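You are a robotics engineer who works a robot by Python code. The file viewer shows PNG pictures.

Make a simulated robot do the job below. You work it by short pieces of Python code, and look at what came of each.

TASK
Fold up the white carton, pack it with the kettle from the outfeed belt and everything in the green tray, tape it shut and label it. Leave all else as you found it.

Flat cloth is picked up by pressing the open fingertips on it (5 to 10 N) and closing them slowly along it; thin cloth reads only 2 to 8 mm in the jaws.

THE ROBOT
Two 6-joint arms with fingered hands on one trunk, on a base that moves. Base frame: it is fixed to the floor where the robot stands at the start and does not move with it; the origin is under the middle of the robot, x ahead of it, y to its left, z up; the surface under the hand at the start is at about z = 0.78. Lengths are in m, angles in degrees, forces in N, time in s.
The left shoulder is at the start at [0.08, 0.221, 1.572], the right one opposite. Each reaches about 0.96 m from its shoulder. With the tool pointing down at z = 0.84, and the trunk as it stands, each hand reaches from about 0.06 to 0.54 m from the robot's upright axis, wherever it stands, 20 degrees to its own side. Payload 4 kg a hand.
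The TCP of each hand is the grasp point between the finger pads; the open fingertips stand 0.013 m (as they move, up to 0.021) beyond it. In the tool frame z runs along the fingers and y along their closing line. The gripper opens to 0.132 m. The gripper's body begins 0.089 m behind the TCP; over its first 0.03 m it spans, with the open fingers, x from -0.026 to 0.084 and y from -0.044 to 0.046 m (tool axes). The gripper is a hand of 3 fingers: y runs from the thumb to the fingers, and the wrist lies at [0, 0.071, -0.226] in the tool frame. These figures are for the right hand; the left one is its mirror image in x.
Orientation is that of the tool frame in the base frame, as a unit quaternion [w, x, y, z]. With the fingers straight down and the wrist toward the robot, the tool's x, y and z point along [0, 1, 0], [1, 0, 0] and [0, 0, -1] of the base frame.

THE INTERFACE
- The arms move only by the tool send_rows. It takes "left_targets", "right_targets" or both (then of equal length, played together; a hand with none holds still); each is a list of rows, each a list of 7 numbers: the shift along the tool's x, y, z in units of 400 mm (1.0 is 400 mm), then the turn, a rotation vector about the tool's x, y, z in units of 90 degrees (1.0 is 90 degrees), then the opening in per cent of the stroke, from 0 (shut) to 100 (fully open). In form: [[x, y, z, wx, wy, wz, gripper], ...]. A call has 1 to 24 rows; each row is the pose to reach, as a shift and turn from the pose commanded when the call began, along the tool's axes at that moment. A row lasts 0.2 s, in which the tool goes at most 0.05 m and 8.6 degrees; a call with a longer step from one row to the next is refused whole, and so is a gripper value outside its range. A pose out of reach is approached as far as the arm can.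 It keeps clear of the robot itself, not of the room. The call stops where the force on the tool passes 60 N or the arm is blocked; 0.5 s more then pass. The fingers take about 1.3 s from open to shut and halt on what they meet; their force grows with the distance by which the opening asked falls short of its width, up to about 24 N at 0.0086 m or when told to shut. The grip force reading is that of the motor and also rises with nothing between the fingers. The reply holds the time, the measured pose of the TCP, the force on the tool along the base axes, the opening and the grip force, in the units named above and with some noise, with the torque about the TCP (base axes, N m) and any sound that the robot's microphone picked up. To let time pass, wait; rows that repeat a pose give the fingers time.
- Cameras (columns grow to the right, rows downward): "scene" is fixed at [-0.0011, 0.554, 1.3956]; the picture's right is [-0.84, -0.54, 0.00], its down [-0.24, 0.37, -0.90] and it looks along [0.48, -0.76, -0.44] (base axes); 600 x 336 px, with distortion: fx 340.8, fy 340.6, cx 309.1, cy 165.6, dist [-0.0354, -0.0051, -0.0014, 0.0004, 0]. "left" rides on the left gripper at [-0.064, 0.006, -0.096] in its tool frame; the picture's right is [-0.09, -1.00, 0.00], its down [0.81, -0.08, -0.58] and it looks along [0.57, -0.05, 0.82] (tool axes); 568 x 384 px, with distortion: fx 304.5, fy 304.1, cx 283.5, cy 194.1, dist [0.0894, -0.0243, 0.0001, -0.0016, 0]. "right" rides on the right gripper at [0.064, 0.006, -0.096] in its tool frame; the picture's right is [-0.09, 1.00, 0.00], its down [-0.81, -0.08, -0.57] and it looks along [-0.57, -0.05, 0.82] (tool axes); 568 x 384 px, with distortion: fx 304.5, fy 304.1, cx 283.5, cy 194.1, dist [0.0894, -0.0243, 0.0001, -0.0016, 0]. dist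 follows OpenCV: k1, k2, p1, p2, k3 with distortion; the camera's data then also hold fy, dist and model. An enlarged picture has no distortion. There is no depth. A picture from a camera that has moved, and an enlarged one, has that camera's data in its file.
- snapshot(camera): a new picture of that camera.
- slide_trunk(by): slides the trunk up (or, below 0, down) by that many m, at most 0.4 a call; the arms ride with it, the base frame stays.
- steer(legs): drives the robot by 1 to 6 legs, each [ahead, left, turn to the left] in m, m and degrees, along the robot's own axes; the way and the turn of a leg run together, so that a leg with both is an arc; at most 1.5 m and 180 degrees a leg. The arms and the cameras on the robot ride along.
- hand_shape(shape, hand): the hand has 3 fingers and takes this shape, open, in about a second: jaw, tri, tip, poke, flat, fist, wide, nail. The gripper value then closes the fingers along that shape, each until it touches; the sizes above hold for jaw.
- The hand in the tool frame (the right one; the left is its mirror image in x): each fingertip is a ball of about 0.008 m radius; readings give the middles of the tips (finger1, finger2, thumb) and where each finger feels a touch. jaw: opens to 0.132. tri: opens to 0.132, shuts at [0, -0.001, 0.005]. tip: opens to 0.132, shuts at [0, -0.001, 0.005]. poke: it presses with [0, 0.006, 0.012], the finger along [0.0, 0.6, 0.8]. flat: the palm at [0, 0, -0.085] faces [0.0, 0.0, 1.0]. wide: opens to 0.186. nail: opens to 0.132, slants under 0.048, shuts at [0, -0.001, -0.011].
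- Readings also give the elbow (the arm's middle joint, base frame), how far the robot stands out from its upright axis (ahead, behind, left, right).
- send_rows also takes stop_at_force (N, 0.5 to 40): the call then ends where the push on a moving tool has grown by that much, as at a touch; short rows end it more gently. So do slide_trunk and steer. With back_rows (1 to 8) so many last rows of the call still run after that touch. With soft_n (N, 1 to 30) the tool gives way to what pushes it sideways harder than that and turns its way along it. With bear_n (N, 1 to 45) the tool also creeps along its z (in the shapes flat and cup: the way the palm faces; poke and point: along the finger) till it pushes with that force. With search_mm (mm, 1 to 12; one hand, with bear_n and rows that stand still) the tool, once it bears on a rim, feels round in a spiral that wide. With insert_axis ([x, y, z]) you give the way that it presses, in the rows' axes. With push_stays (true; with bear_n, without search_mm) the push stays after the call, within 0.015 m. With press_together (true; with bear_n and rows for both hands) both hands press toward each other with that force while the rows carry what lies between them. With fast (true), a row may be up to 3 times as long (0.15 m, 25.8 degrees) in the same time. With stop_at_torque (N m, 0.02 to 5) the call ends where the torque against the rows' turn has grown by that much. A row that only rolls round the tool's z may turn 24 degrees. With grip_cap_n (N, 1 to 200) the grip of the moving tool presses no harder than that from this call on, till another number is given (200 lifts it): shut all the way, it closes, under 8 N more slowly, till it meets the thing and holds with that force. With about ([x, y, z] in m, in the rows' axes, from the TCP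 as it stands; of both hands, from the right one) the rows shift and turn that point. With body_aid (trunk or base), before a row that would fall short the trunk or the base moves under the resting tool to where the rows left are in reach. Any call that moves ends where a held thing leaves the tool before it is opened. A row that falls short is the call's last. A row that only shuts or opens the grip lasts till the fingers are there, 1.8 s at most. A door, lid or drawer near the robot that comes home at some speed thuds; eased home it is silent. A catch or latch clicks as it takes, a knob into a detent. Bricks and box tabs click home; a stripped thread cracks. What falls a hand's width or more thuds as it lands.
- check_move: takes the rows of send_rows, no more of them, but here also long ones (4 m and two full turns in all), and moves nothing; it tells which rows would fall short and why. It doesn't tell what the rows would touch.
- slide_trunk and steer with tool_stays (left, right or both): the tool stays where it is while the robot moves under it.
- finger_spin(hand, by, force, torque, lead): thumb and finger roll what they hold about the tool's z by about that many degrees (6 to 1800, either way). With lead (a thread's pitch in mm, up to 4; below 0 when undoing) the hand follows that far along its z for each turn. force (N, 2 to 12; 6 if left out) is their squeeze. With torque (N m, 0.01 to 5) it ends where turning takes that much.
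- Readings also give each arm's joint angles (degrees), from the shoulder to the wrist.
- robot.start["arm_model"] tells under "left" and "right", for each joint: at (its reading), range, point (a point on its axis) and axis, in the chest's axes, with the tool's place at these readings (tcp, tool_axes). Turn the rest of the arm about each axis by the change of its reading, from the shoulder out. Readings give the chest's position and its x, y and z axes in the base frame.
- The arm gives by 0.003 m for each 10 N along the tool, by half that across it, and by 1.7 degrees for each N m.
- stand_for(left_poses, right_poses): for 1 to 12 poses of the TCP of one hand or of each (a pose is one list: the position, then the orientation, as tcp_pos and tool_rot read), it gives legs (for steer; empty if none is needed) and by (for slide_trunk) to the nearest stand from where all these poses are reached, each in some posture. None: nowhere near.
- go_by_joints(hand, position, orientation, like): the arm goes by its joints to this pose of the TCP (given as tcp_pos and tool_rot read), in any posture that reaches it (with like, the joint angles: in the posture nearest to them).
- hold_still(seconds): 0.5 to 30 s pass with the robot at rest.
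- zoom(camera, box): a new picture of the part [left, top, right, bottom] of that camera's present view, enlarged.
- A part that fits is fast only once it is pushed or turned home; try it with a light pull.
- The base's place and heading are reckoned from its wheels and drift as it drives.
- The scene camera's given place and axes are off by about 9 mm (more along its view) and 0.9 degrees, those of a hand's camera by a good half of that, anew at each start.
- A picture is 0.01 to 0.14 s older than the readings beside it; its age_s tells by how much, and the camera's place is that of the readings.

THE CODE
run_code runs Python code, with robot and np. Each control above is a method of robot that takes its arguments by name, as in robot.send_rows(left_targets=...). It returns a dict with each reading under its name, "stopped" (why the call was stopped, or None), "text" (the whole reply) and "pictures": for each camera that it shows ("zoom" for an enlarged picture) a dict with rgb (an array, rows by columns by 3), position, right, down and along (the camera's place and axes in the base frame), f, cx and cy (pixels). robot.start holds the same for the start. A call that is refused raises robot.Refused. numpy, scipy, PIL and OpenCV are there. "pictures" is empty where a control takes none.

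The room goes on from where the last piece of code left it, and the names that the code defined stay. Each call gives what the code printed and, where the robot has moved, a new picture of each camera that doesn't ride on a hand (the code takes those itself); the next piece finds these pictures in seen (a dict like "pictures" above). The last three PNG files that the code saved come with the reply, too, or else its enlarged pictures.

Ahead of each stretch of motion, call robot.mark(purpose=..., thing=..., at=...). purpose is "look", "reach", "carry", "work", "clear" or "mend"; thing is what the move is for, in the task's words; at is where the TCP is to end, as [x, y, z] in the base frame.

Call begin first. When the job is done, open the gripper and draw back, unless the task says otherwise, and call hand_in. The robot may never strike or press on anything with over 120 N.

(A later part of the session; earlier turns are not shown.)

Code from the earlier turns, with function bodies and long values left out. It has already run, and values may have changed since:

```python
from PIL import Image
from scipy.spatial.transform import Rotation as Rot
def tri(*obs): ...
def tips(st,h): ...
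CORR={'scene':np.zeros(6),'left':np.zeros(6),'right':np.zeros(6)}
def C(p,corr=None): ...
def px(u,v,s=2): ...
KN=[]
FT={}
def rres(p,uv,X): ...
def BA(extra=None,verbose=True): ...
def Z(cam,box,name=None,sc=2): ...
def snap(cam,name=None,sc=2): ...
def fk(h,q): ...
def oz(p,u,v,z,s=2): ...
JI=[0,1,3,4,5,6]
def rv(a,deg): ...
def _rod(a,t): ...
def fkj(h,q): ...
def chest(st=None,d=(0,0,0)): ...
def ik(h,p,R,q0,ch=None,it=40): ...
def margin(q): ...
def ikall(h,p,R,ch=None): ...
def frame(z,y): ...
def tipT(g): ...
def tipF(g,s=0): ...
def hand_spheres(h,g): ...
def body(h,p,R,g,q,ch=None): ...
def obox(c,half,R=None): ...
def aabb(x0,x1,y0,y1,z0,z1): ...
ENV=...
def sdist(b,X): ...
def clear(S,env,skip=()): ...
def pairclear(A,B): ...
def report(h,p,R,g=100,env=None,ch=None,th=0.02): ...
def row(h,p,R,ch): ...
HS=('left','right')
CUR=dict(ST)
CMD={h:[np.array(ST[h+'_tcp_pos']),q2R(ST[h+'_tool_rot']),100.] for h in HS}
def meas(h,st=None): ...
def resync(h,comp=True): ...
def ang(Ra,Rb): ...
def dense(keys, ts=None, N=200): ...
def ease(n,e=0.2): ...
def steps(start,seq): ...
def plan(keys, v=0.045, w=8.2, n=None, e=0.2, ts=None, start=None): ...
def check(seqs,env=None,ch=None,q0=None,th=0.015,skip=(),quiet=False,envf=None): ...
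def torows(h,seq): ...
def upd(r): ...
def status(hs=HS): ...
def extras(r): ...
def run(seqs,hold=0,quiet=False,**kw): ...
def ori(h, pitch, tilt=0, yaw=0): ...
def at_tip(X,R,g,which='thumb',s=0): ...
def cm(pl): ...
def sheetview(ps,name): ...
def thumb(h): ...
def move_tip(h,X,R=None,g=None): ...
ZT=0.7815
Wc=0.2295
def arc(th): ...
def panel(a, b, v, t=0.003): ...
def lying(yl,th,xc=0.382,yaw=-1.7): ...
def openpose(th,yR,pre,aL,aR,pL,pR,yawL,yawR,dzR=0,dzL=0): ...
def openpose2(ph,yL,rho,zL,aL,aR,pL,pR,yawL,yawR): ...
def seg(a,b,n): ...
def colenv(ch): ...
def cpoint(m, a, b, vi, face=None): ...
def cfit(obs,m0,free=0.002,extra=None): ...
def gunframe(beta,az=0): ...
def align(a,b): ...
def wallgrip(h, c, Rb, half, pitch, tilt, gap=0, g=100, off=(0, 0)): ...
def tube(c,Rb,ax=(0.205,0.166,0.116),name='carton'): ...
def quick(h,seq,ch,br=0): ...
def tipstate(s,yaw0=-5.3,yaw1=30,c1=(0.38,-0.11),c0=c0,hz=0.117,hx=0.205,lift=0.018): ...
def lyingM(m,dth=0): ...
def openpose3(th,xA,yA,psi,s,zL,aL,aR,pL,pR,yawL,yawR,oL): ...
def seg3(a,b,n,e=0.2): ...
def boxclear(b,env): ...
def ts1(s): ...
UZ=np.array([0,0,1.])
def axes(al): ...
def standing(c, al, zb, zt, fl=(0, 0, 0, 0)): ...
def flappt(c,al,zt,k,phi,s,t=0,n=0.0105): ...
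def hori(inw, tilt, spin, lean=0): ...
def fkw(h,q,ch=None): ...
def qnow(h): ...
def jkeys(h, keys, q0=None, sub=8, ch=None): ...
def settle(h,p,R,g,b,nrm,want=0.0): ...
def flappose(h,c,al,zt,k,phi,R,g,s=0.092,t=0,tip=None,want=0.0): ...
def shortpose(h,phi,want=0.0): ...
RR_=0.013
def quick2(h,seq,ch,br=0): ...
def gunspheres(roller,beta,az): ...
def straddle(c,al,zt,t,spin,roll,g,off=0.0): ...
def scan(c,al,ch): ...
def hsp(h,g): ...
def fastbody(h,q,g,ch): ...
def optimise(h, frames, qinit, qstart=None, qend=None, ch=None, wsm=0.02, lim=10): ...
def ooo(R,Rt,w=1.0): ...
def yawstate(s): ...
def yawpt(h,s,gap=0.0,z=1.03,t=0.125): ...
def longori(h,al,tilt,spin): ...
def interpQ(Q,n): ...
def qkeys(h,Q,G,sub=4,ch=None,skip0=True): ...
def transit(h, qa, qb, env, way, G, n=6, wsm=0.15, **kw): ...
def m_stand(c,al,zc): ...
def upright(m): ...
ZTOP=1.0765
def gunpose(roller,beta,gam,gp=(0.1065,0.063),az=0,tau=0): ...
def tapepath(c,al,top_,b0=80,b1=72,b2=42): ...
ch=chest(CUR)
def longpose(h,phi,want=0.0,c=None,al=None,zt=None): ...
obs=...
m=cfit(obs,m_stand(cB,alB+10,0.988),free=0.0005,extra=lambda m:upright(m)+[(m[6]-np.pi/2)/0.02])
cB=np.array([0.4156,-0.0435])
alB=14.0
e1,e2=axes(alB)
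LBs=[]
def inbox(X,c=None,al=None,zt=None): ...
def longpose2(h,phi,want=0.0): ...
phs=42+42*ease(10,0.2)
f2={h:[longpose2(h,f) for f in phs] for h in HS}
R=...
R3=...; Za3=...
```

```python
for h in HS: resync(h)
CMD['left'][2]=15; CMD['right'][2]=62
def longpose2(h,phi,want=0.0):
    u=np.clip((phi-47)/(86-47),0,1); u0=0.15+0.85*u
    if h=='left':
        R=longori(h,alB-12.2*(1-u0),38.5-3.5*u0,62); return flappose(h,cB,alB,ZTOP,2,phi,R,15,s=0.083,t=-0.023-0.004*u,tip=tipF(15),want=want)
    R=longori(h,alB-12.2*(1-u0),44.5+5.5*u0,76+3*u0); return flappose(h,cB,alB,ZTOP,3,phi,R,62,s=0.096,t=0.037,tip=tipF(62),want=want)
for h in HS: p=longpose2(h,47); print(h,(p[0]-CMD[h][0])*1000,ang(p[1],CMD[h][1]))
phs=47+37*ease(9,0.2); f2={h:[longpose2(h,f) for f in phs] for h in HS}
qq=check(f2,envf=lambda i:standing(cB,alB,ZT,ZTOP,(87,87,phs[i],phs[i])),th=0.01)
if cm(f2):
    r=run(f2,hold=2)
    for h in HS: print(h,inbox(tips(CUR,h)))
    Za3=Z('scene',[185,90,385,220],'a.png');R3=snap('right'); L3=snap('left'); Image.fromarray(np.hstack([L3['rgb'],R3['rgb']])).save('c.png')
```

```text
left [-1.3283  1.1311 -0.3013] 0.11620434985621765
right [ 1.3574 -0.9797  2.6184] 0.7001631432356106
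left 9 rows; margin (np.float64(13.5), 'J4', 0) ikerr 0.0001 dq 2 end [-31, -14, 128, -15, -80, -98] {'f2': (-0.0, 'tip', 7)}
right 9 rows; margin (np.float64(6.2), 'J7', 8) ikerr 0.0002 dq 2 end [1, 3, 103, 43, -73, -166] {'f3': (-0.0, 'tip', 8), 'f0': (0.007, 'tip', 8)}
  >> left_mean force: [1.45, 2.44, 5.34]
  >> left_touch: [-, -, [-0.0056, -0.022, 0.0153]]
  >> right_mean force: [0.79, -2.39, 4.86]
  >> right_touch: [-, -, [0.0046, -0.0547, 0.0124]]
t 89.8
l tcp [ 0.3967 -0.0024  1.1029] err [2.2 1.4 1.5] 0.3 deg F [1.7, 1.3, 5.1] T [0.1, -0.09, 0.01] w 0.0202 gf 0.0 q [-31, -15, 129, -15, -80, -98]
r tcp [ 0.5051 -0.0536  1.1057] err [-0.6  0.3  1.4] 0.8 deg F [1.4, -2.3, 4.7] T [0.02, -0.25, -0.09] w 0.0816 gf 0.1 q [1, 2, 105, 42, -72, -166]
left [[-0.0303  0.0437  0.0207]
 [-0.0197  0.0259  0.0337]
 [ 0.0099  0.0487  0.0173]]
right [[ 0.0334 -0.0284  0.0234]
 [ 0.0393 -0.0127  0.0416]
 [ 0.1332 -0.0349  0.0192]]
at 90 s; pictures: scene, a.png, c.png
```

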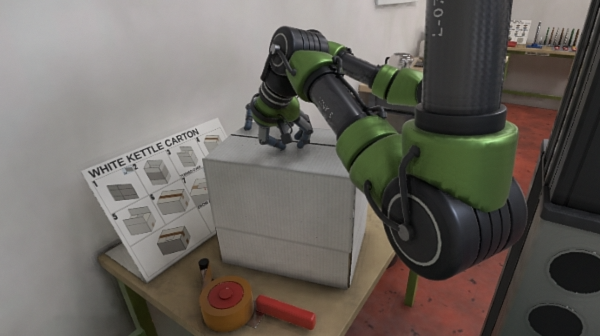

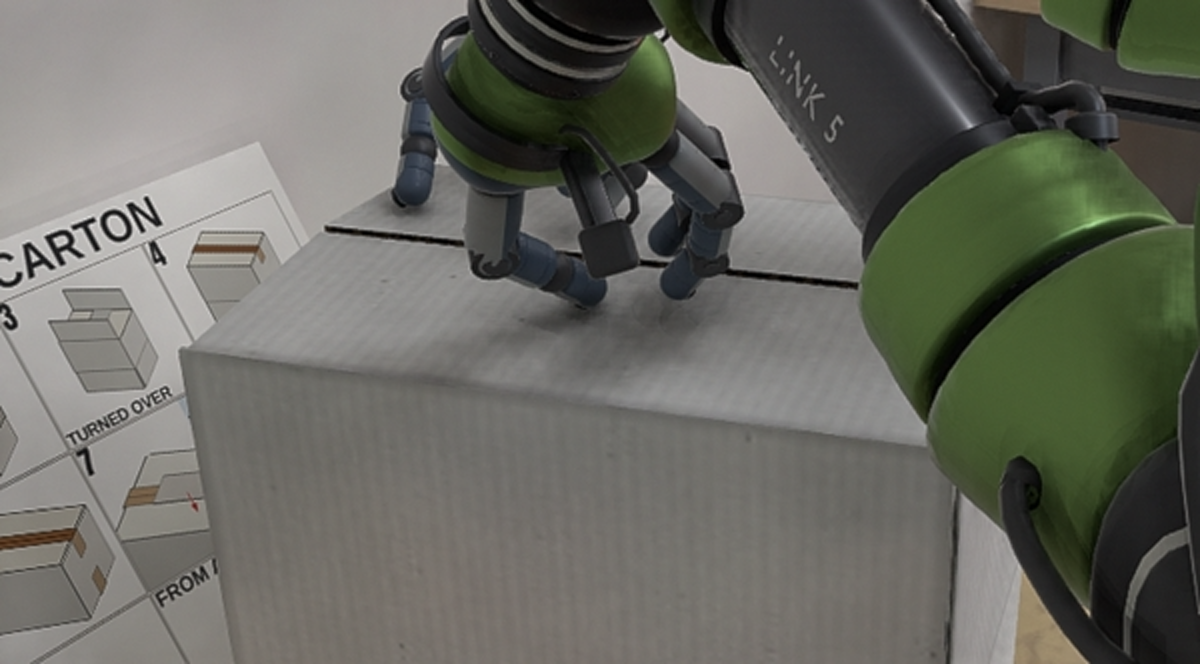

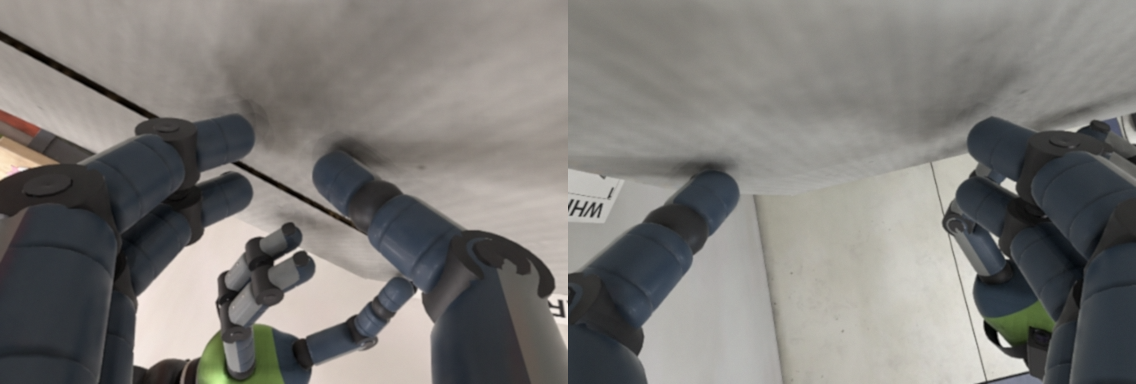

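```python
def toworld(b,c=None,al=None,zt=None):
    c=cB if c is None else c; a,bb=axes(alB if al is None else al); return np.r_[c,ZTOP if zt is None else zt]+a*b[0]+bb*b[1]+UZ*b[2]
def straddle2(thumbpos,spin,roll,g,dzf=0.0,al=None):
    a,b=axes(alB if al is None else al); y=rv(UZ,spin)@b; R=rv(y,roll)@frame([0,0,-1],y); s=1 if (R@[1,0,0])[2]<0 else -1
    d=R@(tipF(g,s)-tipT(g)); d2=d*np.array([1,1,0]); d2[2]=dzf; R=align(d,d2)@R
    return np.array(thumbpos)-R@tipT(g),R,g
TR=CMD['right'][0]+CMD['right'][1]@tipT(62)
k1=straddle2(TR+[0,0,-0.001],66,-51,62,0.003); k2=straddle2(TR+[0,0,-0.002],59,-51,62,0.001)
print(inbox([k2[0]+k2[1]@x for x in (tipT(62),tipF(62,1),tipF(62,-1))]))
pl=plan({'left':[(CMD['left'][0]+[0,0,-0.003],CMD['left'][1],15)],'right':[k1,k2]},v=0.01,w=4)
qq=check(pl,th=0.01); S=body('right',*k2,qq['right']); print([round(float(pairclear(S,B)[0]),3) for B in LBs])
robot.mark(purpose='work',thing='long bottom flaps of the white carton',at=[float(x) for x in k2[0]])
r=run(pl,hold=2)
for h in HS: print(h,inbox(tips(CUR,h)))
```

```text
[[ 0.1339 -0.0356  0.0159]
 [ 0.0452  0.0098  0.0169]
 [ 0.0548  0.0218  0.0353]]
left 7 rows; margin (np.float64(18.7), 'J4', 0) ikerr 0.0000 dq 1 end [-31, -15, 128, -15, -80, -98] {}
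right 7 rows; margin (np.float64(7.9), 'J7', 0) ikerr 0.0001 dq 5 end [-6, -8, 113, 23, -53, -140] {}
arms 0.039 ('tip/tip', 6)
[0.031, 0.028, 0.03, 0.032, 0.037, 0.048, 0.045, 0.014]
  >> left_mean force: [1.53, -0.61, 4.64]
  >> left_touch: [-, -, [-0.0056, -0.0204, 0.014]]
  >> right_mean force: [-0.43, 0.33, 3.69]
  >> right_touch: [-, -, [0.0048, -0.0551, 0.0132]]
t 92.0
l tcp [ 0.3959 -0.0041  1.1025] err [ 1.4 -0.3  4.1] 0.3 deg F [0.9, -1.1, 3.1] T [-0.02, -0.08, -0.07] w 0.0212 gf 0.0 q [-31, -15, 129, -15, -80, -98]
r tcp [ 0.5045 -0.0345  1.1015] err [-1.5 -0.4  1.1] 0.7 deg F [-0.9, 0.7, 2.6] T [-0.02, -0.15, 0.02] w 0.0812 gf 0.0 q [-6, -9, 114, 23, -53, -140]
left [[-0.0315  0.0423  0.0203]
 [-0.0209  0.0244  0.0333]
 [ 0.0072  0.0483  0.0172]]
right [[ 0.043   0.0099  0.0171]
 [ 0.0537  0.0221  0.036 ]
 [ 0.1325 -0.035   0.017 ]]
at 92 s; pictures: scene
```

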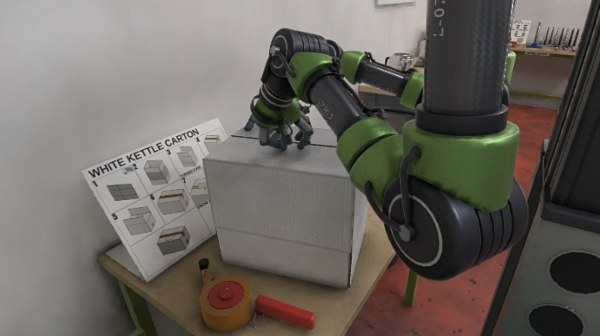

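```python
TR=CMD['right'][0]+CMD['right'][1]@tipT(62)
k1=straddle2(TR+[0,0,-0.001],56.5,-51,62,0.0); k2=straddle2(TR+[0,0,-0.011],56.5,-51,62,-0.0005)
pl=plan({'right':[k1,k2]},v=0.002,w=2,e=0)
r=run(pl,hold=3,stop_at_force=13)
for h in HS: print(h,inbox(tips(CUR,h)))
status()
Za3=Z('scene',[185,90,385,220],'a.png');R3=snap('right'); L3=snap('left'); Image.fromarray(np.hstack([L3['rgb'],R3['rgb']])).save('c.png')
```

```text
>> left_mean force: [0.71, -0.36, 2.2]
  >> left_touch: [-, -, [-0.0058, -0.0207, 0.0152]]
  >> right_mean force: [-1.27, 0.37, 15.05]
  >> right_touch: [[0.0159, 0.0516, 0.0143], -, [0.0047, -0.0554, 0.0127]]
t 96.5
r tcp [ 0.5065 -0.0319  1.0953] err [0.1 0.1 6.7] 1.0 deg F [-0.8, -0.1, 15.9] T [0.02, -0.16, -0.08] w 0.0815 gf 0.1 q [-8, -10, 114, 19, -49, -136]
left [[-0.0338  0.0429  0.0178]
 [-0.023   0.025   0.0307]
 [ 0.0053  0.0479  0.0138]]
right [[ 0.0469  0.0142  0.01  ]
 [ 0.0578  0.0259  0.029 ]
 [ 0.134  -0.0351  0.0117]]
l tcp [ 0.3936 -0.004   1.0999] err [-0.9 -0.2  1.5] 0.3 deg F [1.2, 0.4, 1.4] T [0.04, -0.02, -0.02] w 0.02 gf 0.0 q [-31, -15, 128, -15, -80, -98]
r tcp [ 0.5065 -0.0319  1.0953] err [0.1 0.1 6.7] 1.0 deg F [-0.8, -0.1, 15.9] T [0.02, -0.16, -0.08] w 0.0815 gf 0.1 q [-8, -10, 114, 19, -49, -136]
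at 97 s; pictures: scene, a.png, c.png
```

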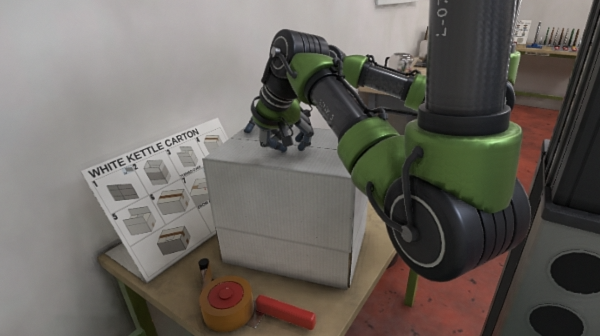

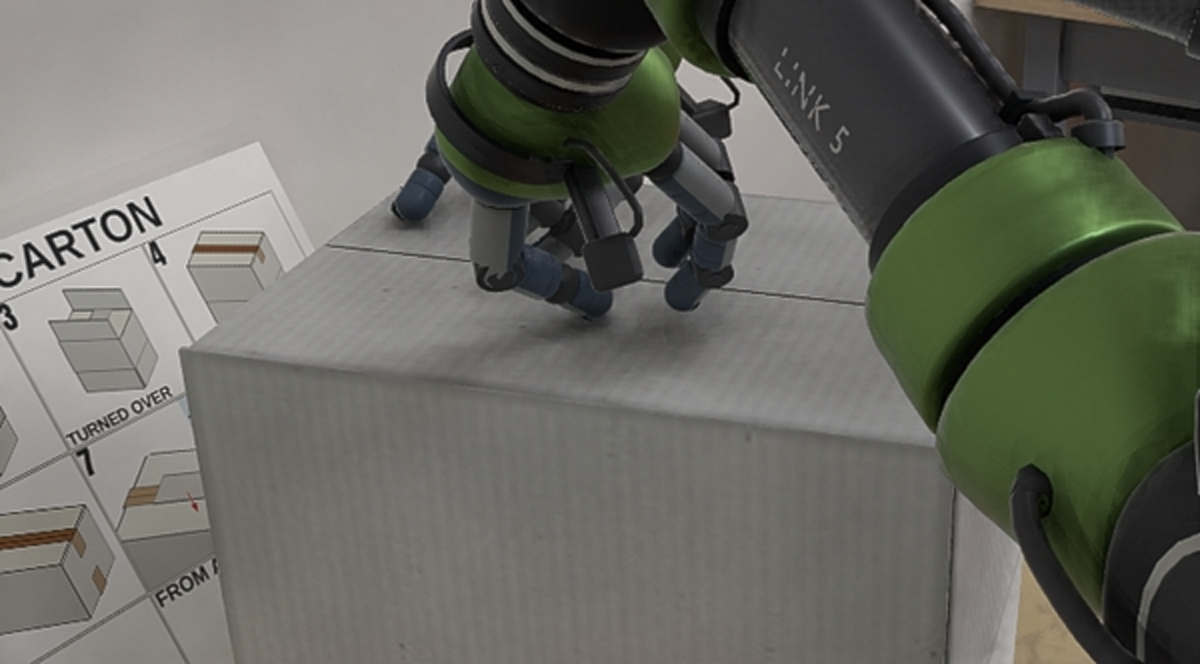

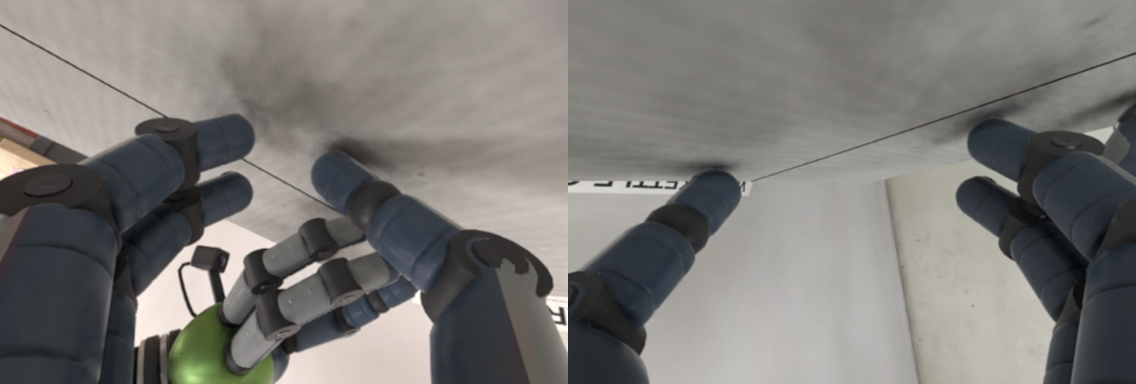

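```python
ZS=1.0775
def closedbox(c,al,z0,z1): return {'carton':obox([c[0],c[1],(z0+z1)/2],[0.1665,0.1175,(z1-z0)/2],rv(UZ,al))}
def armsph(h):
    t,R,A,r,n=fastbody(h,np.array(CUR[h+'_joint angles'],float),CMD[h][2],chest(CUR)); return A,r
resync('left'); CMD['left'][2]=15
GUN_ROLL=np.array([0.4232,0.2163]); GUN_AZ=188.9; GAM=45
a=np.radians(GUN_AZ-GAM); Rg=frame([0,0,-1],[np.cos(a),np.sin(a),0])
pg=np.r_[GUN_ROLL,0.885]; qb=ikall('left',pg,Rg,chest(CUR))[0]; print(qb)
envB={**{k:ENV[k] for k in ('sheet','column','table','roll','roller','handle')},**closedbox(cB,alB,ZT,ZS)}
p,R,_=CMD['left']; qa=ik('left',p+[-0.004,0.012,0.025],R,qnow('left'),chest(CUR))[0]
Q,G=transit('left',qa,qb,envB,[[0.40,0.13,1.12],[0.42,0.22,1.0]],[15,100,100],n=7,sph=armsph('right'))
pl=plan({'left':qkeys('left',[qnow('left')]+Q,[15]+G,3)},v=0.045,w=8.3,e=0.1); check(pl,env={**ENV,**envB},th=0.025)
if cm(pl):
    robot.mark(purpose='reach',thing='tape gun',at=[float(x) for x in pg])
    r=run(pl,hold=1); status(['right'])
    L4=snap('left','a.png'); ST4=dict(CUR); Za4=Z('scene',[185,90,385,220],'b.png')
```

```text
[  7.1136 -11.8583   0.      93.1376  32.5568 -54.7787 124.0147]
left 37 rows; margin (np.float64(14.6), 'J4', 1) ikerr 0.0001 dq 7 end [7, -12, 93, 33, -55, 124] {'carton': (0.001, 'tip', 7)}
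arms 0.042 ('tip/fing', 5)
left hand would fall short: row 16, 17, 18, 19, 20, 21, 22, 23, 24 (row 16: joint 6 at its end (1 is at the shoulder); short by 0.006 m and 151.0 degrees; another posture of the arm reaches the last pose; with body_aid the robot looks for a place from which the rows are in reach)
at 97 s; pictures: scene
```

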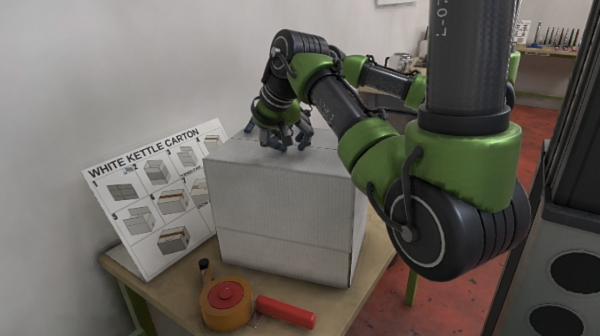

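```python
def torows(h,seq):
    p0,R0,_=CMD[h]; out=[]; prev=np.zeros(3)
    for p,R,g in seq:
        v=Rot.from_matrix(R0.T@R).as_rotvec(); a=np.linalg.norm(v)
        if a>1e-6:
            v2=v*(a-2*np.pi)/a
            if np.linalg.norm(v2-prev)<np.linalg.norm(v-prev): v=v2
        prev=v; out.append([float(x) for x in list(R0.T@(p-p0)/0.4)+list(v/(np.pi/2))+[g]])
    return out
qa=ik('left',p+[-0.004,0.02,0.04],R,qnow('left'),chest(CUR))[0]
Q,G=transit('left',qa,qb,envB,[[0.40,0.15,1.13],[0.42,0.23,1.0]],[15,15,100,100],n=9,sph=armsph('right'),mtip=0.03)
pl=plan({'left':qkeys('left',[qnow('left')]+Q,[15]+G,2)},v=0.045,w=8.4,e=0.08); check(pl,env={**ENV,**envB},th=0.025)
if cm(pl):
    robot.mark(purpose='reach',thing='tape gun',at=[float(x) for x in pg])
    r=run(pl,hold=1); status(['right'])
    L4=snap('left','a.png'); ST4=dict(CUR); Za4=Z('scene',[185,90,385,220],'b.png')
```

```text
left 36 rows; margin (np.float64(12.3), 'J4', 1) ikerr 0.0001 dq 7 end [7, -12, 93, 33, -55, 124] {'carton': (0.021, 'tip', 0)}
arms 0.045 ('tip/fing', 0)
  >> right_touch: [[0.0159, 0.052, 0.0144], -, [0.0056, -0.0544, 0.0124]]
  >> right_touch: [[0.0163, 0.051, 0.0133], -, [0.0051, -0.0542, 0.0126]]
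t 105.8
l tcp [0.4244 0.2172 0.8818] err [ 1.2  0.9 -3.2] 0.2 deg F [0.4, 0.5, 0.0] T [-0.03, 0.01, 0.01] w 0.1319 gf 0.0 q [7, -12, 94, 33, -55, 124]
r tcp [ 0.5065 -0.0318  1.095 ] err [0.1 0.2 6.4] 0.5 deg F [-2.0, 0.1, 15.4] T [0.01, 0.0, 0.13] w 0.0797 gf 0.0 q [-8, -10, 114, 20, -49, -136]
at 106 s; pictures: scene, a.png, b.png
```

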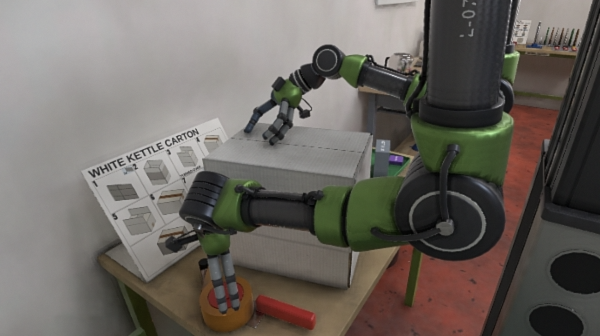

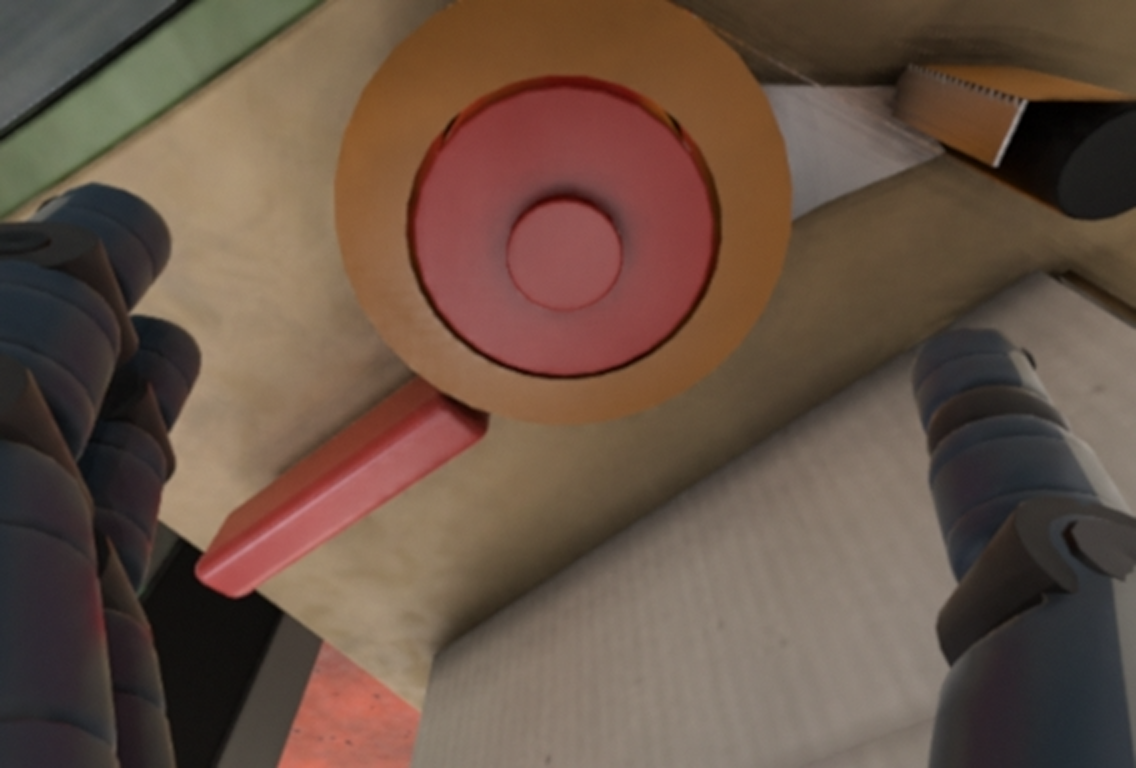

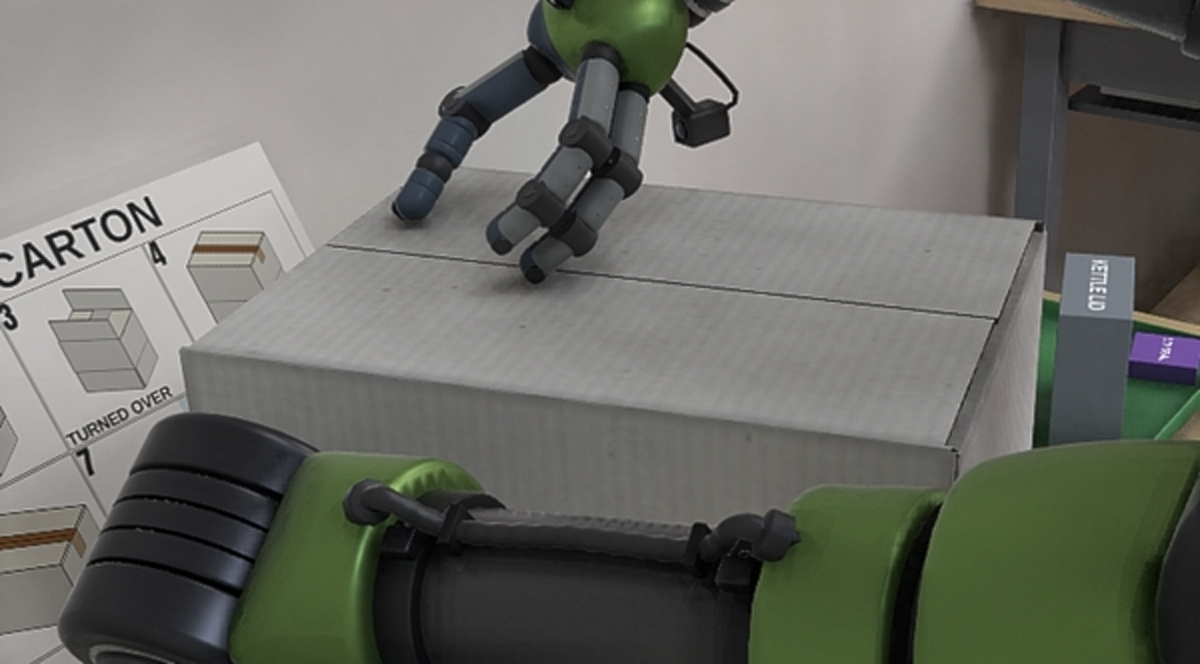

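```python
FT['hub'].append((L4,px(564,253))); FT['blade1'].append((L4,px(1027,99))); FT['blade2'].append((L4,px(998,165)))
# right fingertips seen by the scene camera
tr=tips(CUR,'right')
for X,uv in zip(tr,[(535,262),(505,232),(415,201)]): KN.append((Za4,px(*uv),X,0.002))
P=BA(extra=lambda P,CC:[(P['cNearFoldL'][2]-0.7868)/0.0015,(P['cFarFoldL'][2]-0.7868)/0.0015],verbose=False)
for k in CORR: print(k,CORR[k][:3],np.degrees(CORR[k][3:]))
for n in ('hub','roller','blade1','blade2','cNearFoldL'): print(n,P[n],[round(float(np.linalg.norm(rres(C(p),uv,P[n])[0]))*1000,1) for p,uv in FT[n]])
print([round(float(np.linalg.norm(rres(C(p),uv,X)[0]))*1000,1) for p,uv,X,s in KN])
zr=P['roller'][2]
def circ(pts):
    pts=np.array(pts)[:,:2]; A=np.c_[2*pts,np.ones(len(pts))]; s=np.linalg.lstsq(A,(pts**2).sum(1),rcond=None)[0]; return s[:2],np.sqrt(s[2]+s[:2]@s[:2])
print('roll',circ([oz(L4,*uv,zr-0.001) for uv in [(335,200),(400,360),(563,423),(730,355),(791,205)]]))
print('core',circ([oz(L4,*uv,zr) for uv in [(407,228),(563,378),(721,230)]]))
print('roller',circ([oz(L4,*uv,zr) for uv in [(1058,182),(1072,210),(1100,219),(1130,209),(1075,135),(1120,104)]]))
print('handle',[oz(L4,*uv,zr-0.009) for uv in [(442,394),(486,432),(240,596),(198,573)]])
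for n,uv in dict(seamfar=(329,245),seamnear=(994,320),farL=(183,350),nearL=(953,450),nearR=(1040,222),wallnearR=(1046,230),wallnearL=(960,455)).items(): X=oz(Za4,*uv,ZS); print(n,X,inbox(X))
print('foot',oz(L4,435,655,0.781),oz(L4,1040,273,0.781))
```

```text
scene [-0.0034 -0.0017  0.0027] [-0.9884  0.5485  1.2034]
left [-0.0007  0.0032  0.0075] [-0.1337  0.5905  0.0262]
right [0.0016 0.001  0.0046] [-0.1043 -0.1321 -0.3258]
hub [0.4251 0.2156 0.8384] [0.5, 0.8, 0.5, 0.2]
roller [0.5373 0.1706 0.8356] [0.2, 0.1]
blade1 [0.5224 0.1946 0.8358] [0.4, 0.1, 0.2]
blade2 [0.5156 0.1839 0.8359] [1.0, 0.2, 0.4]
cNearFoldL [0.3399 0.1093 0.7875] [0.4, 0.1]
[1.7, 1.1, 2.7, 0.5, 1.1, 1.0, 1.0, 2.5, 2.2, 0.5, 0.8, 1.3, 2.2, 2.1, 1.1, 0.8, 1.0, 1.0, 1.6, 2.0, 2.2]
roll (array([0.4245, 0.2148]), np.float64(0.053796053067930956))
core (array([0.425 , 0.2154]), np.float64(0.03730710350044822))
roller (array([0.5388, 0.1708]), np.float64(0.013064294028339895))
handle [array([0.3685, 0.1917, 0.8266]), array([0.3714, 0.1729, 0.8266]), array([0.2481, 0.1546, 0.8266]), array([0.2459, 0.1719, 0.8266])]
seamfar [ 0.5764 -0.0074  1.0775] [[ 0.1647 -0.0038  0.001 ]]
seamnear [ 0.2628 -0.0868  1.0775] [[-0.1587 -0.0051  0.001 ]]
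farL [0.5493 0.1112 1.0775] [[0.1671 0.1178 0.001 ]]
nearL [0.2297 0.0274 1.0775] [[-0.1633  0.1138  0.001 ]]
nearR [ 0.2892 -0.2035  1.0775] [[-0.1614 -0.1246  0.001 ]]
wallnearR [ 0.2826 -0.1951  1.0775] [[-0.1657 -0.1149  0.001 ]]
wallnearL [0.2258 0.0296 1.0775] [[-0.1665  0.1168  0.001 ]]
foot [0.2335 0.0292 0.781 ] [0.5463 0.1064 0.781 ]
at 106 s; pictures: none, as the robot has not moved
```

```python
cB=cB+e1*0.001-e2*0.002
GUN_ROLL=np.array([0.4248,0.2152]); GUN_ROLLER=np.array([0.538,0.1707]); GUN_AZ=188.8
resync('left')
pg=np.r_[GUN_ROLL,0.8135]
pl=plan({'left':[(np.r_[GUN_ROLL,0.85],Rg,100),(pg,Rg,100)]},v=0.015); check(pl,th=0.01)
robot.mark(purpose='reach',thing='tape gun',at=[float(x) for x in pg])
r=run({'left':pl['left']+[(pg,Rg,100),(pg,Rg,60)]},hold=2)
L5=snap('left','a.png'); ST5=dict(CUR); print(CUR['left_fingertips'])
```

```text
Traceback (most recent call last):
  File "code78", line 2, in <module>
    cB=cB+e1*0.001-e2*0.002
       ~~^~~~~~~~~
ValueError: operands could not be broadcast together with shapes (2,) (3,)
at 106 s; pictures: none, as the robot has not moved
```

```python
cB=cB+(e1*0.001-e2*0.002)[:2]
GUN_ROLL=np.array([0.4248,0.2152]); GUN_ROLLER=np.array([0.538,0.1707]); GUN_AZ=188.8
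resync('left')
pg=np.r_[GUN_ROLL,0.8135]
pl=plan({'left':[(np.r_[GUN_ROLL,0.85],Rg,100),(pg,Rg,100)]},v=0.015); check(pl,th=0.01)
robot.mark(purpose='reach',thing='tape gun',at=[float(x) for x in pg])
r=run({'left':pl['left']+[(pg,Rg,100),(pg,Rg,60)]},hold=2)
L5=snap('left','a.png'); ST5=dict(CUR); print(CUR['left_fingertips'])
```

```text
left 6 rows; margin (np.float64(49.0), 'J7', 0) ikerr 0.0002 dq 3 end [7, -8, 76, 39, -44, 115] {'roll': (-0.014, 'fing', 5), 'roller': (-0.021, 'tip', 5)}
  >> left_mean force: [-0.09, 0.35, 0.04]
  >> left_touch: [[-0.0103, 0.0559, 0.0046], [0.0111, 0.0541, 0.0053], [0.0012, -0.0507, 0.0043]]
  >> right_mean force: [-1.68, -0.45, 15.55]
  >> right_touch: [[0.0161, 0.0512, 0.0134], -, [0.005, -0.0546, 0.0127]]
t 109.0
l tcp [0.4249 0.2148 0.8152] err [ 0.1 -0.4  1.7] 0.3 deg F [-1.1, 0.3, 0.3] T [0.01, 0.08, -0.01] w 0.0987 gf 23.3 q [7, -8, 78, 38, -45, 115]
[[-0.0127, 0.0606, 0.0047], [0.0129, 0.0595, 0.0047], [0.0008, -0.0556, 0.0039]]
at 109 s; pictures: scene, a.png
```

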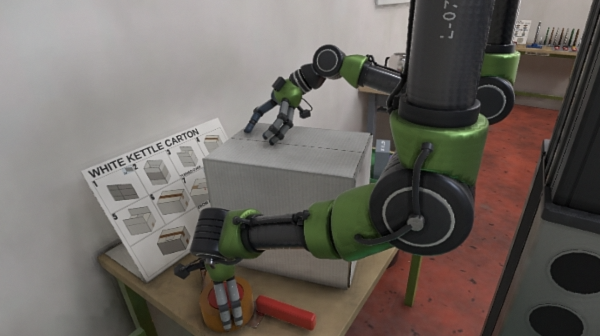

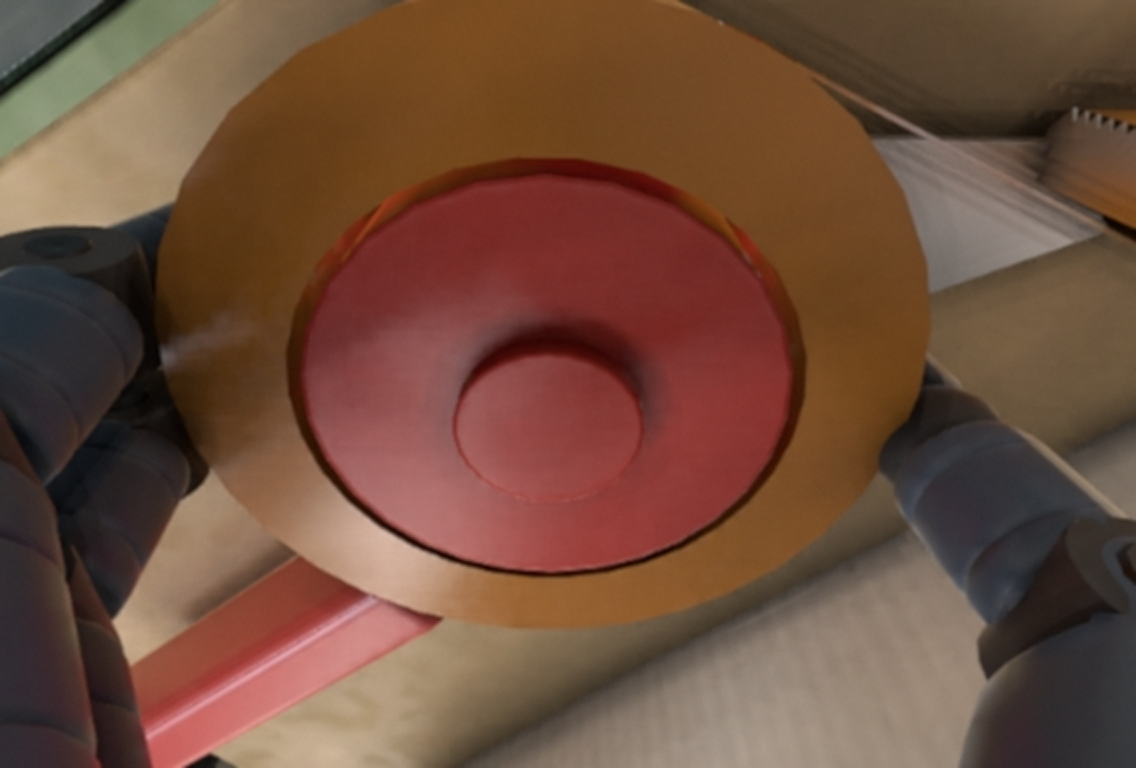

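```python
hub=oz(L5,548,425,0.8384); print(hub, [oz(L5,*uv,0.8266) for uv in [(365,597),(145,735),(440,621),(180,765)]])
pL,RL=meas('left')
sh=np.r_[hub[:2]-np.array([0.4251,0.2156]),0]; print(sh)
a=np.radians(GUN_AZ); hW=np.array([np.cos(a),np.sin(a),0]); nW=np.array([np.sin(a),-np.cos(a),0])
ROLLER_W=np.r_[GUN_ROLLER,0.8088]+sh
G_p=RL.T@(ROLLER_W-pL); G_R=RL.T@np.stack([hW,nW,np.cross(hW,nW)],1)   # gun frame (h,n,h x n) in the tool
GUN_PICK=(pL.copy(),RL.copy())
print(G_p,G_R)
def gunhold(roller,beta,az,g=60,roll=0):
    h_,n_=gunframe(beta,az); Rw=rv(axes(az)[0],roll)@np.stack([h_,n_,np.cross(h_,n_)],1); R=Rw@G_R.T
    return np.array(roller)-R@G_p,R,g
def gunnow():
    p,R=meas('left'); Rw=R@G_R; return p+R@G_p,Rw
def heldgun():
    S=gunspheres(np.zeros(3),0,0); h_,n_=gunframe(0,0); M=np.stack([h_,n_,np.cross(h_,n_)],1)
    return np.array([G_p+G_R@(M.T@s[0]) for s in S]),np.array([s[1] for s in S])
HELD=heldgun()
HL=0.1660
X0=toworld([-HL-RR_-0.018,0,-0.058],zt=ZS); k0=gunhold(X0,80,alB); qb=ikall('left',k0[0],k0[1],chest(CUR))[0]; print(qb)
CMD['left']=[pL,RL,60]
qa=ik('left',pL+[0,0.005,0.06],RL,qnow('left'),chest(CUR))[0]
envB={**{k:ENV[k] for k in ('sheet','column','table')},**closedbox(cB,alB,ZT,ZS)}
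k1=gunhold(toworld([-HL-RR_-0.04,0.04,-0.05],zt=ZS),85,alB); q1=ikall('left',k1[0],k1[1],chest(CUR))[0]
Q,G=transit('left',qa,q1,envB,[[0.33,0.22,1.0],[0.22,0.1,1.1]],[80,80],n=9,sph=armsph('right'),held=HELD,mheld=0.03)
print([q[JI].round().astype(int).tolist() for q in Q])
keys=qkeys('left',[qnow('left')]+Q+[qb],60,2)
pl=plan({'left':keys},v=0.04,w=7.5,e=0.1); check(pl,env={**ENV,**envB},th=0.025,skip=())
def heldcheck(seq,env,held,sph=None):
    w={}
    for i,(p,R,g) in enumerate(seq):
        X=p+held[0]@R.T
        for k,b in env.items():
            d=(sdist(b,X)-held[1]).min()
            if d<w.get(k,(9,))[0]: w[k]=(round(float(d),3),i)
        if sph is not None:
            d=(np.linalg.norm(X[:,None]-sph[0][None],axis=-1)-held[1][:,None]-sph[1][None]).min()
            if d<w.get('arm',(9,))[0]: w['arm']=(round(float(d),3),i)
    print('held',w)
heldcheck(pl['left'],envB,HELD,armsph('right')); print(cm(pl))
```

```text
[0.4249 0.2165 0.8384] [array([0.3625, 0.1888, 0.8266]), array([0.2818, 0.1758, 0.8266]), array([0.3706, 0.1737, 0.8266]), array([0.2764, 0.1605, 0.8266])]
[-0.0002  0.0009  0.    ]
[-0.0314 -0.1167  0.0062] [[ 0.7046 -0.7096  0.0036]
 [ 0.7096  0.7046 -0.0027]
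 [-0.0007  0.0044  1.    ]]
[-81.5993 -42.3615   0.     125.2887 -44.8851 -38.0198  13.6303]
[[8, -11, 91, 33, -54, 123], [-3, -16, 99, 18, -59, 117], [-14, -21, 106, 4, -64, 112], [-27, -26, 112, -7, -68, 106], [-39, -32, 117, -16, -72, 101], [-51, -37, 122, -25, -74, 95], [-64, -42, 126, -34, -75, 87], [-75, -46, 130, -45, -75, 80], [-88, -44, 136, -59, -63, 70], [-100, -45, 133, -61, -57, 55], [-110, -47, 127, -61, -61, 38]]
left 45 rows; margin (np.float64(-4.3), 'J1', 40) ikerr 0.0001 dq 10 end [-82, -42, 125, -45, -38, 14] {'roll': (-0.025, 'tip', 0), 'roller': (-0.007, 'thumb', 0), 'carton': (0.024, 'cam', 21)}
arms 0.043 ('tip/fore', 44)
held {'sheet': (0.096, 0), 'column': (0.162, 41), 'table': (0.009, 0), 'carton': (-0.024, 29), 'arm': (0.024, 44)}
left hand would fall short: row 21, 22 (row 21: joint 1 at its end (1 is at the shoulder); short by 0.021 m and 6.0 degrees; another posture of the arm reaches the last pose; with body_aid the robot looks for a place from which the rows are in reach)
False
at 109 s; pictures: scene
```

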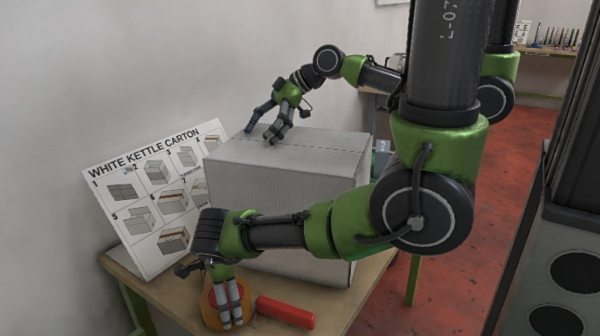

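```python
def chain(h,poses,q0):
    Q=[]; q=np.array(q0,float)
    for p,R,g in poses: q,e=ik(h,p,R,q,chest(CUR),60); Q.append(q.copy())
    return Q
print(gunhold([0,0,0],180,GUN_AZ-180,roll=90)[1][:,2])
X0=toworld([-HL-RR_-0.014,0,-0.058],zt=ZS); k0=gunhold(X0,79,alB)
ks=[(pL+[0,0.005,0.05],RL,60),gunhold([0.52,0.20,0.92],160,9,roll=62),gunhold([0.47,0.19,0.98],130,8,roll=35),gunhold([0.40,0.15,1.06],100,8,roll=12),gunhold([0.31,0.05,1.108],80,10),gunhold([0.245,-0.05,1.11],76,13),gunhold(X0+[-0.005,0.003,0.055],77,alB),k0]
pl=plan({'left':ks},v=0.04,w=8,e=0.1); Qc=chain('left',pl['left'],qnow('left'))
n=14; idx=np.linspace(0,len(Qc)-1,n+2).round().astype(int); Qi=[Qc[i] for i in idx]
fr=[dict(g=80,env={k:v for k,v in envB.items() if i>1 or k!='table'},sph=armsph('right') if i<n-2 else (np.zeros((1,3))-9,np.zeros(1)),held=HELD,mheld=0.025 if i<n-2 else 0.014,mtip=0.02,mf=0.02,m=0.025,res=lambda t,R:np.zeros(0)) for i in range(n)]
fr[0]['res']=lambda t,R:np.r_[(t-ks[0][0])*500,ooo(R,RL,1)]
Q,cst=optimise('left',fr,Qi[1:-1],qnow('left'),Qc[-1],wsm=0.2,lim=10); print(cst,[q[JI].round().astype(int).tolist() for q in Q])
keys=qkeys('left',[qnow('left')]+Q+[Qc[-1]],60,2); keys[-1]=k0
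pl=plan({'left':keys},v=0.04,w=7.5,e=0.1); check(pl,env=envB,th=0.025); heldcheck(pl['left'],envB,HELD,armsph('right')); print(cm(pl))
print(np.array([p+R@G_p for p,R,g in pl['left']])[::3])
```

```text
[-0.      0.0045 -1.    ]
367.13123399700777 [[7, -11, 89, 33, -52, 122], [3, -14, 93, 29, -50, 128], [0, -17, 98, 25, -48, 133], [-4, -20, 102, 20, -46, 139], [-8, -23, 106, 15, -45, 144], [-12, -26, 110, 10, -44, 148], [-16, -29, 115, 3, -43, 152], [-21, -32, 119, -4, -43, 155], [-26, -35, 123, -12, -43, 158], [-31, -38, 127, -22, -43, 160], [-39, -37, 132, -29, -38, 160], [-47, -38, 135, -38, -37, 159], [-56, -40, 135, -43, -38, 162], [-65, -42, 135, -50, -39, 165]]
left 49 rows; margin (np.float64(-197.0), 'J7', 48) ikerr 0.0002 dq 11 end [-78, -42, 126, -41, -36, 369] {'carton': (-0.022, 'tip', 33)}
arms 0.043 ('tip/fore', 48)
held {'sheet': (0.097, 0), 'column': (0.112, 29), 'table': (0.009, 0), 'carton': (-0.077, 37), 'arm': (-0.007, 36)}
left hand would fall short: row 9, 10, 11, 12, 13, 14, 15, 16, 17, 18, 19, 20, 21, 22, 23, 24 (row 9: joint 6 at its end (1 is at the shoulder); short by 0.012 m and 2.0 degrees; another posture of the arm reaches the last pose; with body_aid the robot looks for a place from which the rows are in reach)
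False
[[ 0.5395  0.1716  0.8185]
 [ 0.5162  0.1585  0.875 ]
 [ 0.4546  0.1274  0.9642]
 [ 0.4408  0.124   1.0404]
 [ 0.4566  0.0472  1.1483]
 [ 0.3947 -0.0217  1.1683]
 [ 0.3547 -0.049   1.159 ]
 [ 0.3407 -0.0501  1.1325]
 [ 0.3363 -0.0441  1.1056]
 [ 0.3401 -0.0372  1.0919]
 [ 0.3397 -0.0303  1.0724]
 [ 0.3319 -0.0268  1.0491]
 [ 0.3165 -0.029   1.0266]
 [ 0.2948 -0.0384  1.0096]
 [ 0.2686 -0.0556  1.003 ]
 [ 0.2421 -0.0788  1.0104]
 [ 0.2298 -0.0919  1.0195]]
at 109 s; pictures: scene
```

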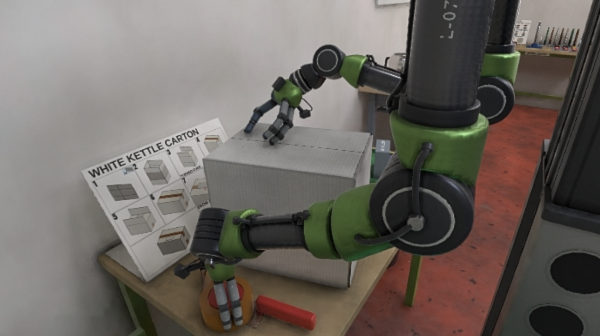

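```python
ks=[(pL+[0,0.005,0.04],RL,60),gunhold([0.47,0.17,0.89],135,9,roll=86),gunhold([0.385,0.135,0.97],92,9,roll=70),gunhold([0.32,0.075,1.085],80,10,roll=42),gunhold([0.255,-0.025,1.108],76,12,roll=15),gunhold(X0+[-0.004,0.008,0.06],77,alB,roll=3),k0]
pl=plan({'left':ks},v=0.04,w=8,e=0.1); Qc=chain('left',pl['left'],qnow('left')); print([q[JI].round().astype(int).tolist() for q in Qc[::3]])
n=12; idx=np.linspace(0,len(Qc)-1,n+2).round().astype(int); Qi=[Qc[i] for i in idx]
fr=[dict(g=80,env={k:v for k,v in envB.items() if i>1 or k!='table'},sph=armsph('right') if i<n-2 else (np.zeros((1,3))-9,np.zeros(1)),held=HELD,mheld=0.028 if i<n-2 else 0.014,mtip=0.02,mf=0.02,m=0.025,res=lambda t,R:np.zeros(0)) for i in range(n)]
fr[0]['res']=lambda t,R:np.r_[(t-ks[0][0])*500,ooo(R,RL,1)]
Q,cst=optimise('left',fr,Qi[1:-1],qnow('left'),Qc[-1],wsm=0.2,lim=10); print(cst,[q[JI].round().astype(int).tolist() for q in Q])
keys=qkeys('left',[qnow('left')]+Q+[Qc[-1]],60,2); keys[-1]=k0
pl=plan({'left':keys},v=0.04,w=7.5,e=0.1); check(pl,env=envB,th=0.025); heldcheck(pl['left'],envB,HELD,armsph('right')); print(cm(pl))
print(np.array([p+R@G_p for p,R,g in pl['left']])[::2])
```

```text
[[7, -9, 80, 37, -46, 117], [5, -13, 92, 27, -46, 137], [-9, -19, 99, 2, -40, 181], [-25, -21, 103, -25, -49, 228], [-32, -20, 108, -28, -65, 249], [-37, -18, 116, -27, -81, 266], [-37, -20, 128, -20, -92, 276], [-34, -23, 145, -7, -99, 284], [-37, -34, 151, 2, -84, 297], [-63, -44, 146, -11, -55, 331], [-78, -43, 128, -38, -38, 366]]
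402.90225201758835 [[7, -10, 86, 34, -51, 121], [4, -9, 97, 29, -61, 133], [1, -7, 107, 25, -70, 144], [-2, -6, 117, 20, -76, 151], [-7, -5, 127, 18, -80, 156], [-14, -8, 133, 14, -81, 158], [-22, -12, 136, 6, -80, 158], [-30, -16, 139, -4, -76, 156], [-39, -21, 140, -13, -69, 155], [-48, -26, 141, -23, -61, 154], [-60, -31, 141, -28, -52, 154], [-73, -34, 139, -24, -37, 165]]
left 54 rows; margin (np.float64(-196.9), 'J7', 53) ikerr 0.0002 dq 11 end [-78, -42, 126, -41, -36, 369] {'carton': (0.012, 'thumb', 45)}
arms 0.042 ('thumb/fore', 24)
held {'sheet': (0.102, 0), 'column': (0.043, 32), 'table': (0.008, 0), 'carton': (-0.043, 42), 'arm': (-0.039, 40)}
left hand would fall short: row 12, 13, 14, 15, 16, 17, 18, 19, 20, 21, 22, 23, 24 (row 12: joint 6 at its end (1 is at the shoulder); short by 0.024 m and 6.0 degrees; another posture of the arm reaches the last pose; with body_aid the robot looks for a place from which the rows are in reach)
False
[[ 0.5345  0.1742  0.8172]
 [ 0.5402  0.176   0.8552]
 [ 0.5593  0.1564  0.9156]
 [ 0.5734  0.1437  0.9896]
 [ 0.5849  0.1308  1.0712]
 [ 0.5847  0.0896  1.1487]
 [ 0.5227  0.0482  1.1529]
 [ 0.4951  0.0321  1.1626]
 [ 0.4741  0.0104  1.1773]
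 [ 0.451  -0.0239  1.201 ]
 [ 0.3999 -0.0772  1.2107]
 [ 0.3429 -0.1374  1.2215]
 [ 0.2945 -0.1644  1.2071]
 [ 0.2815 -0.1612  1.1878]
 [ 0.272  -0.1542  1.1647]
 [ 0.268  -0.145   1.1414]
 [ 0.2713 -0.1352  1.1216]
 [ 0.2812 -0.1235  1.1082]
 [ 0.2879 -0.1113  1.0932]
 [ 0.2905 -0.1003  1.0765]
 [ 0.289  -0.0912  1.0595]
 [ 0.2836 -0.0844  1.0435]
 [ 0.2749 -0.0805  1.0298]
 [ 0.2636 -0.0797  1.0199]
 [ 0.2506 -0.0822  1.0149]
 [ 0.2384 -0.087   1.0156]
 [ 0.2314 -0.0909  1.0185]]
at 109 s; pictures: scene
```

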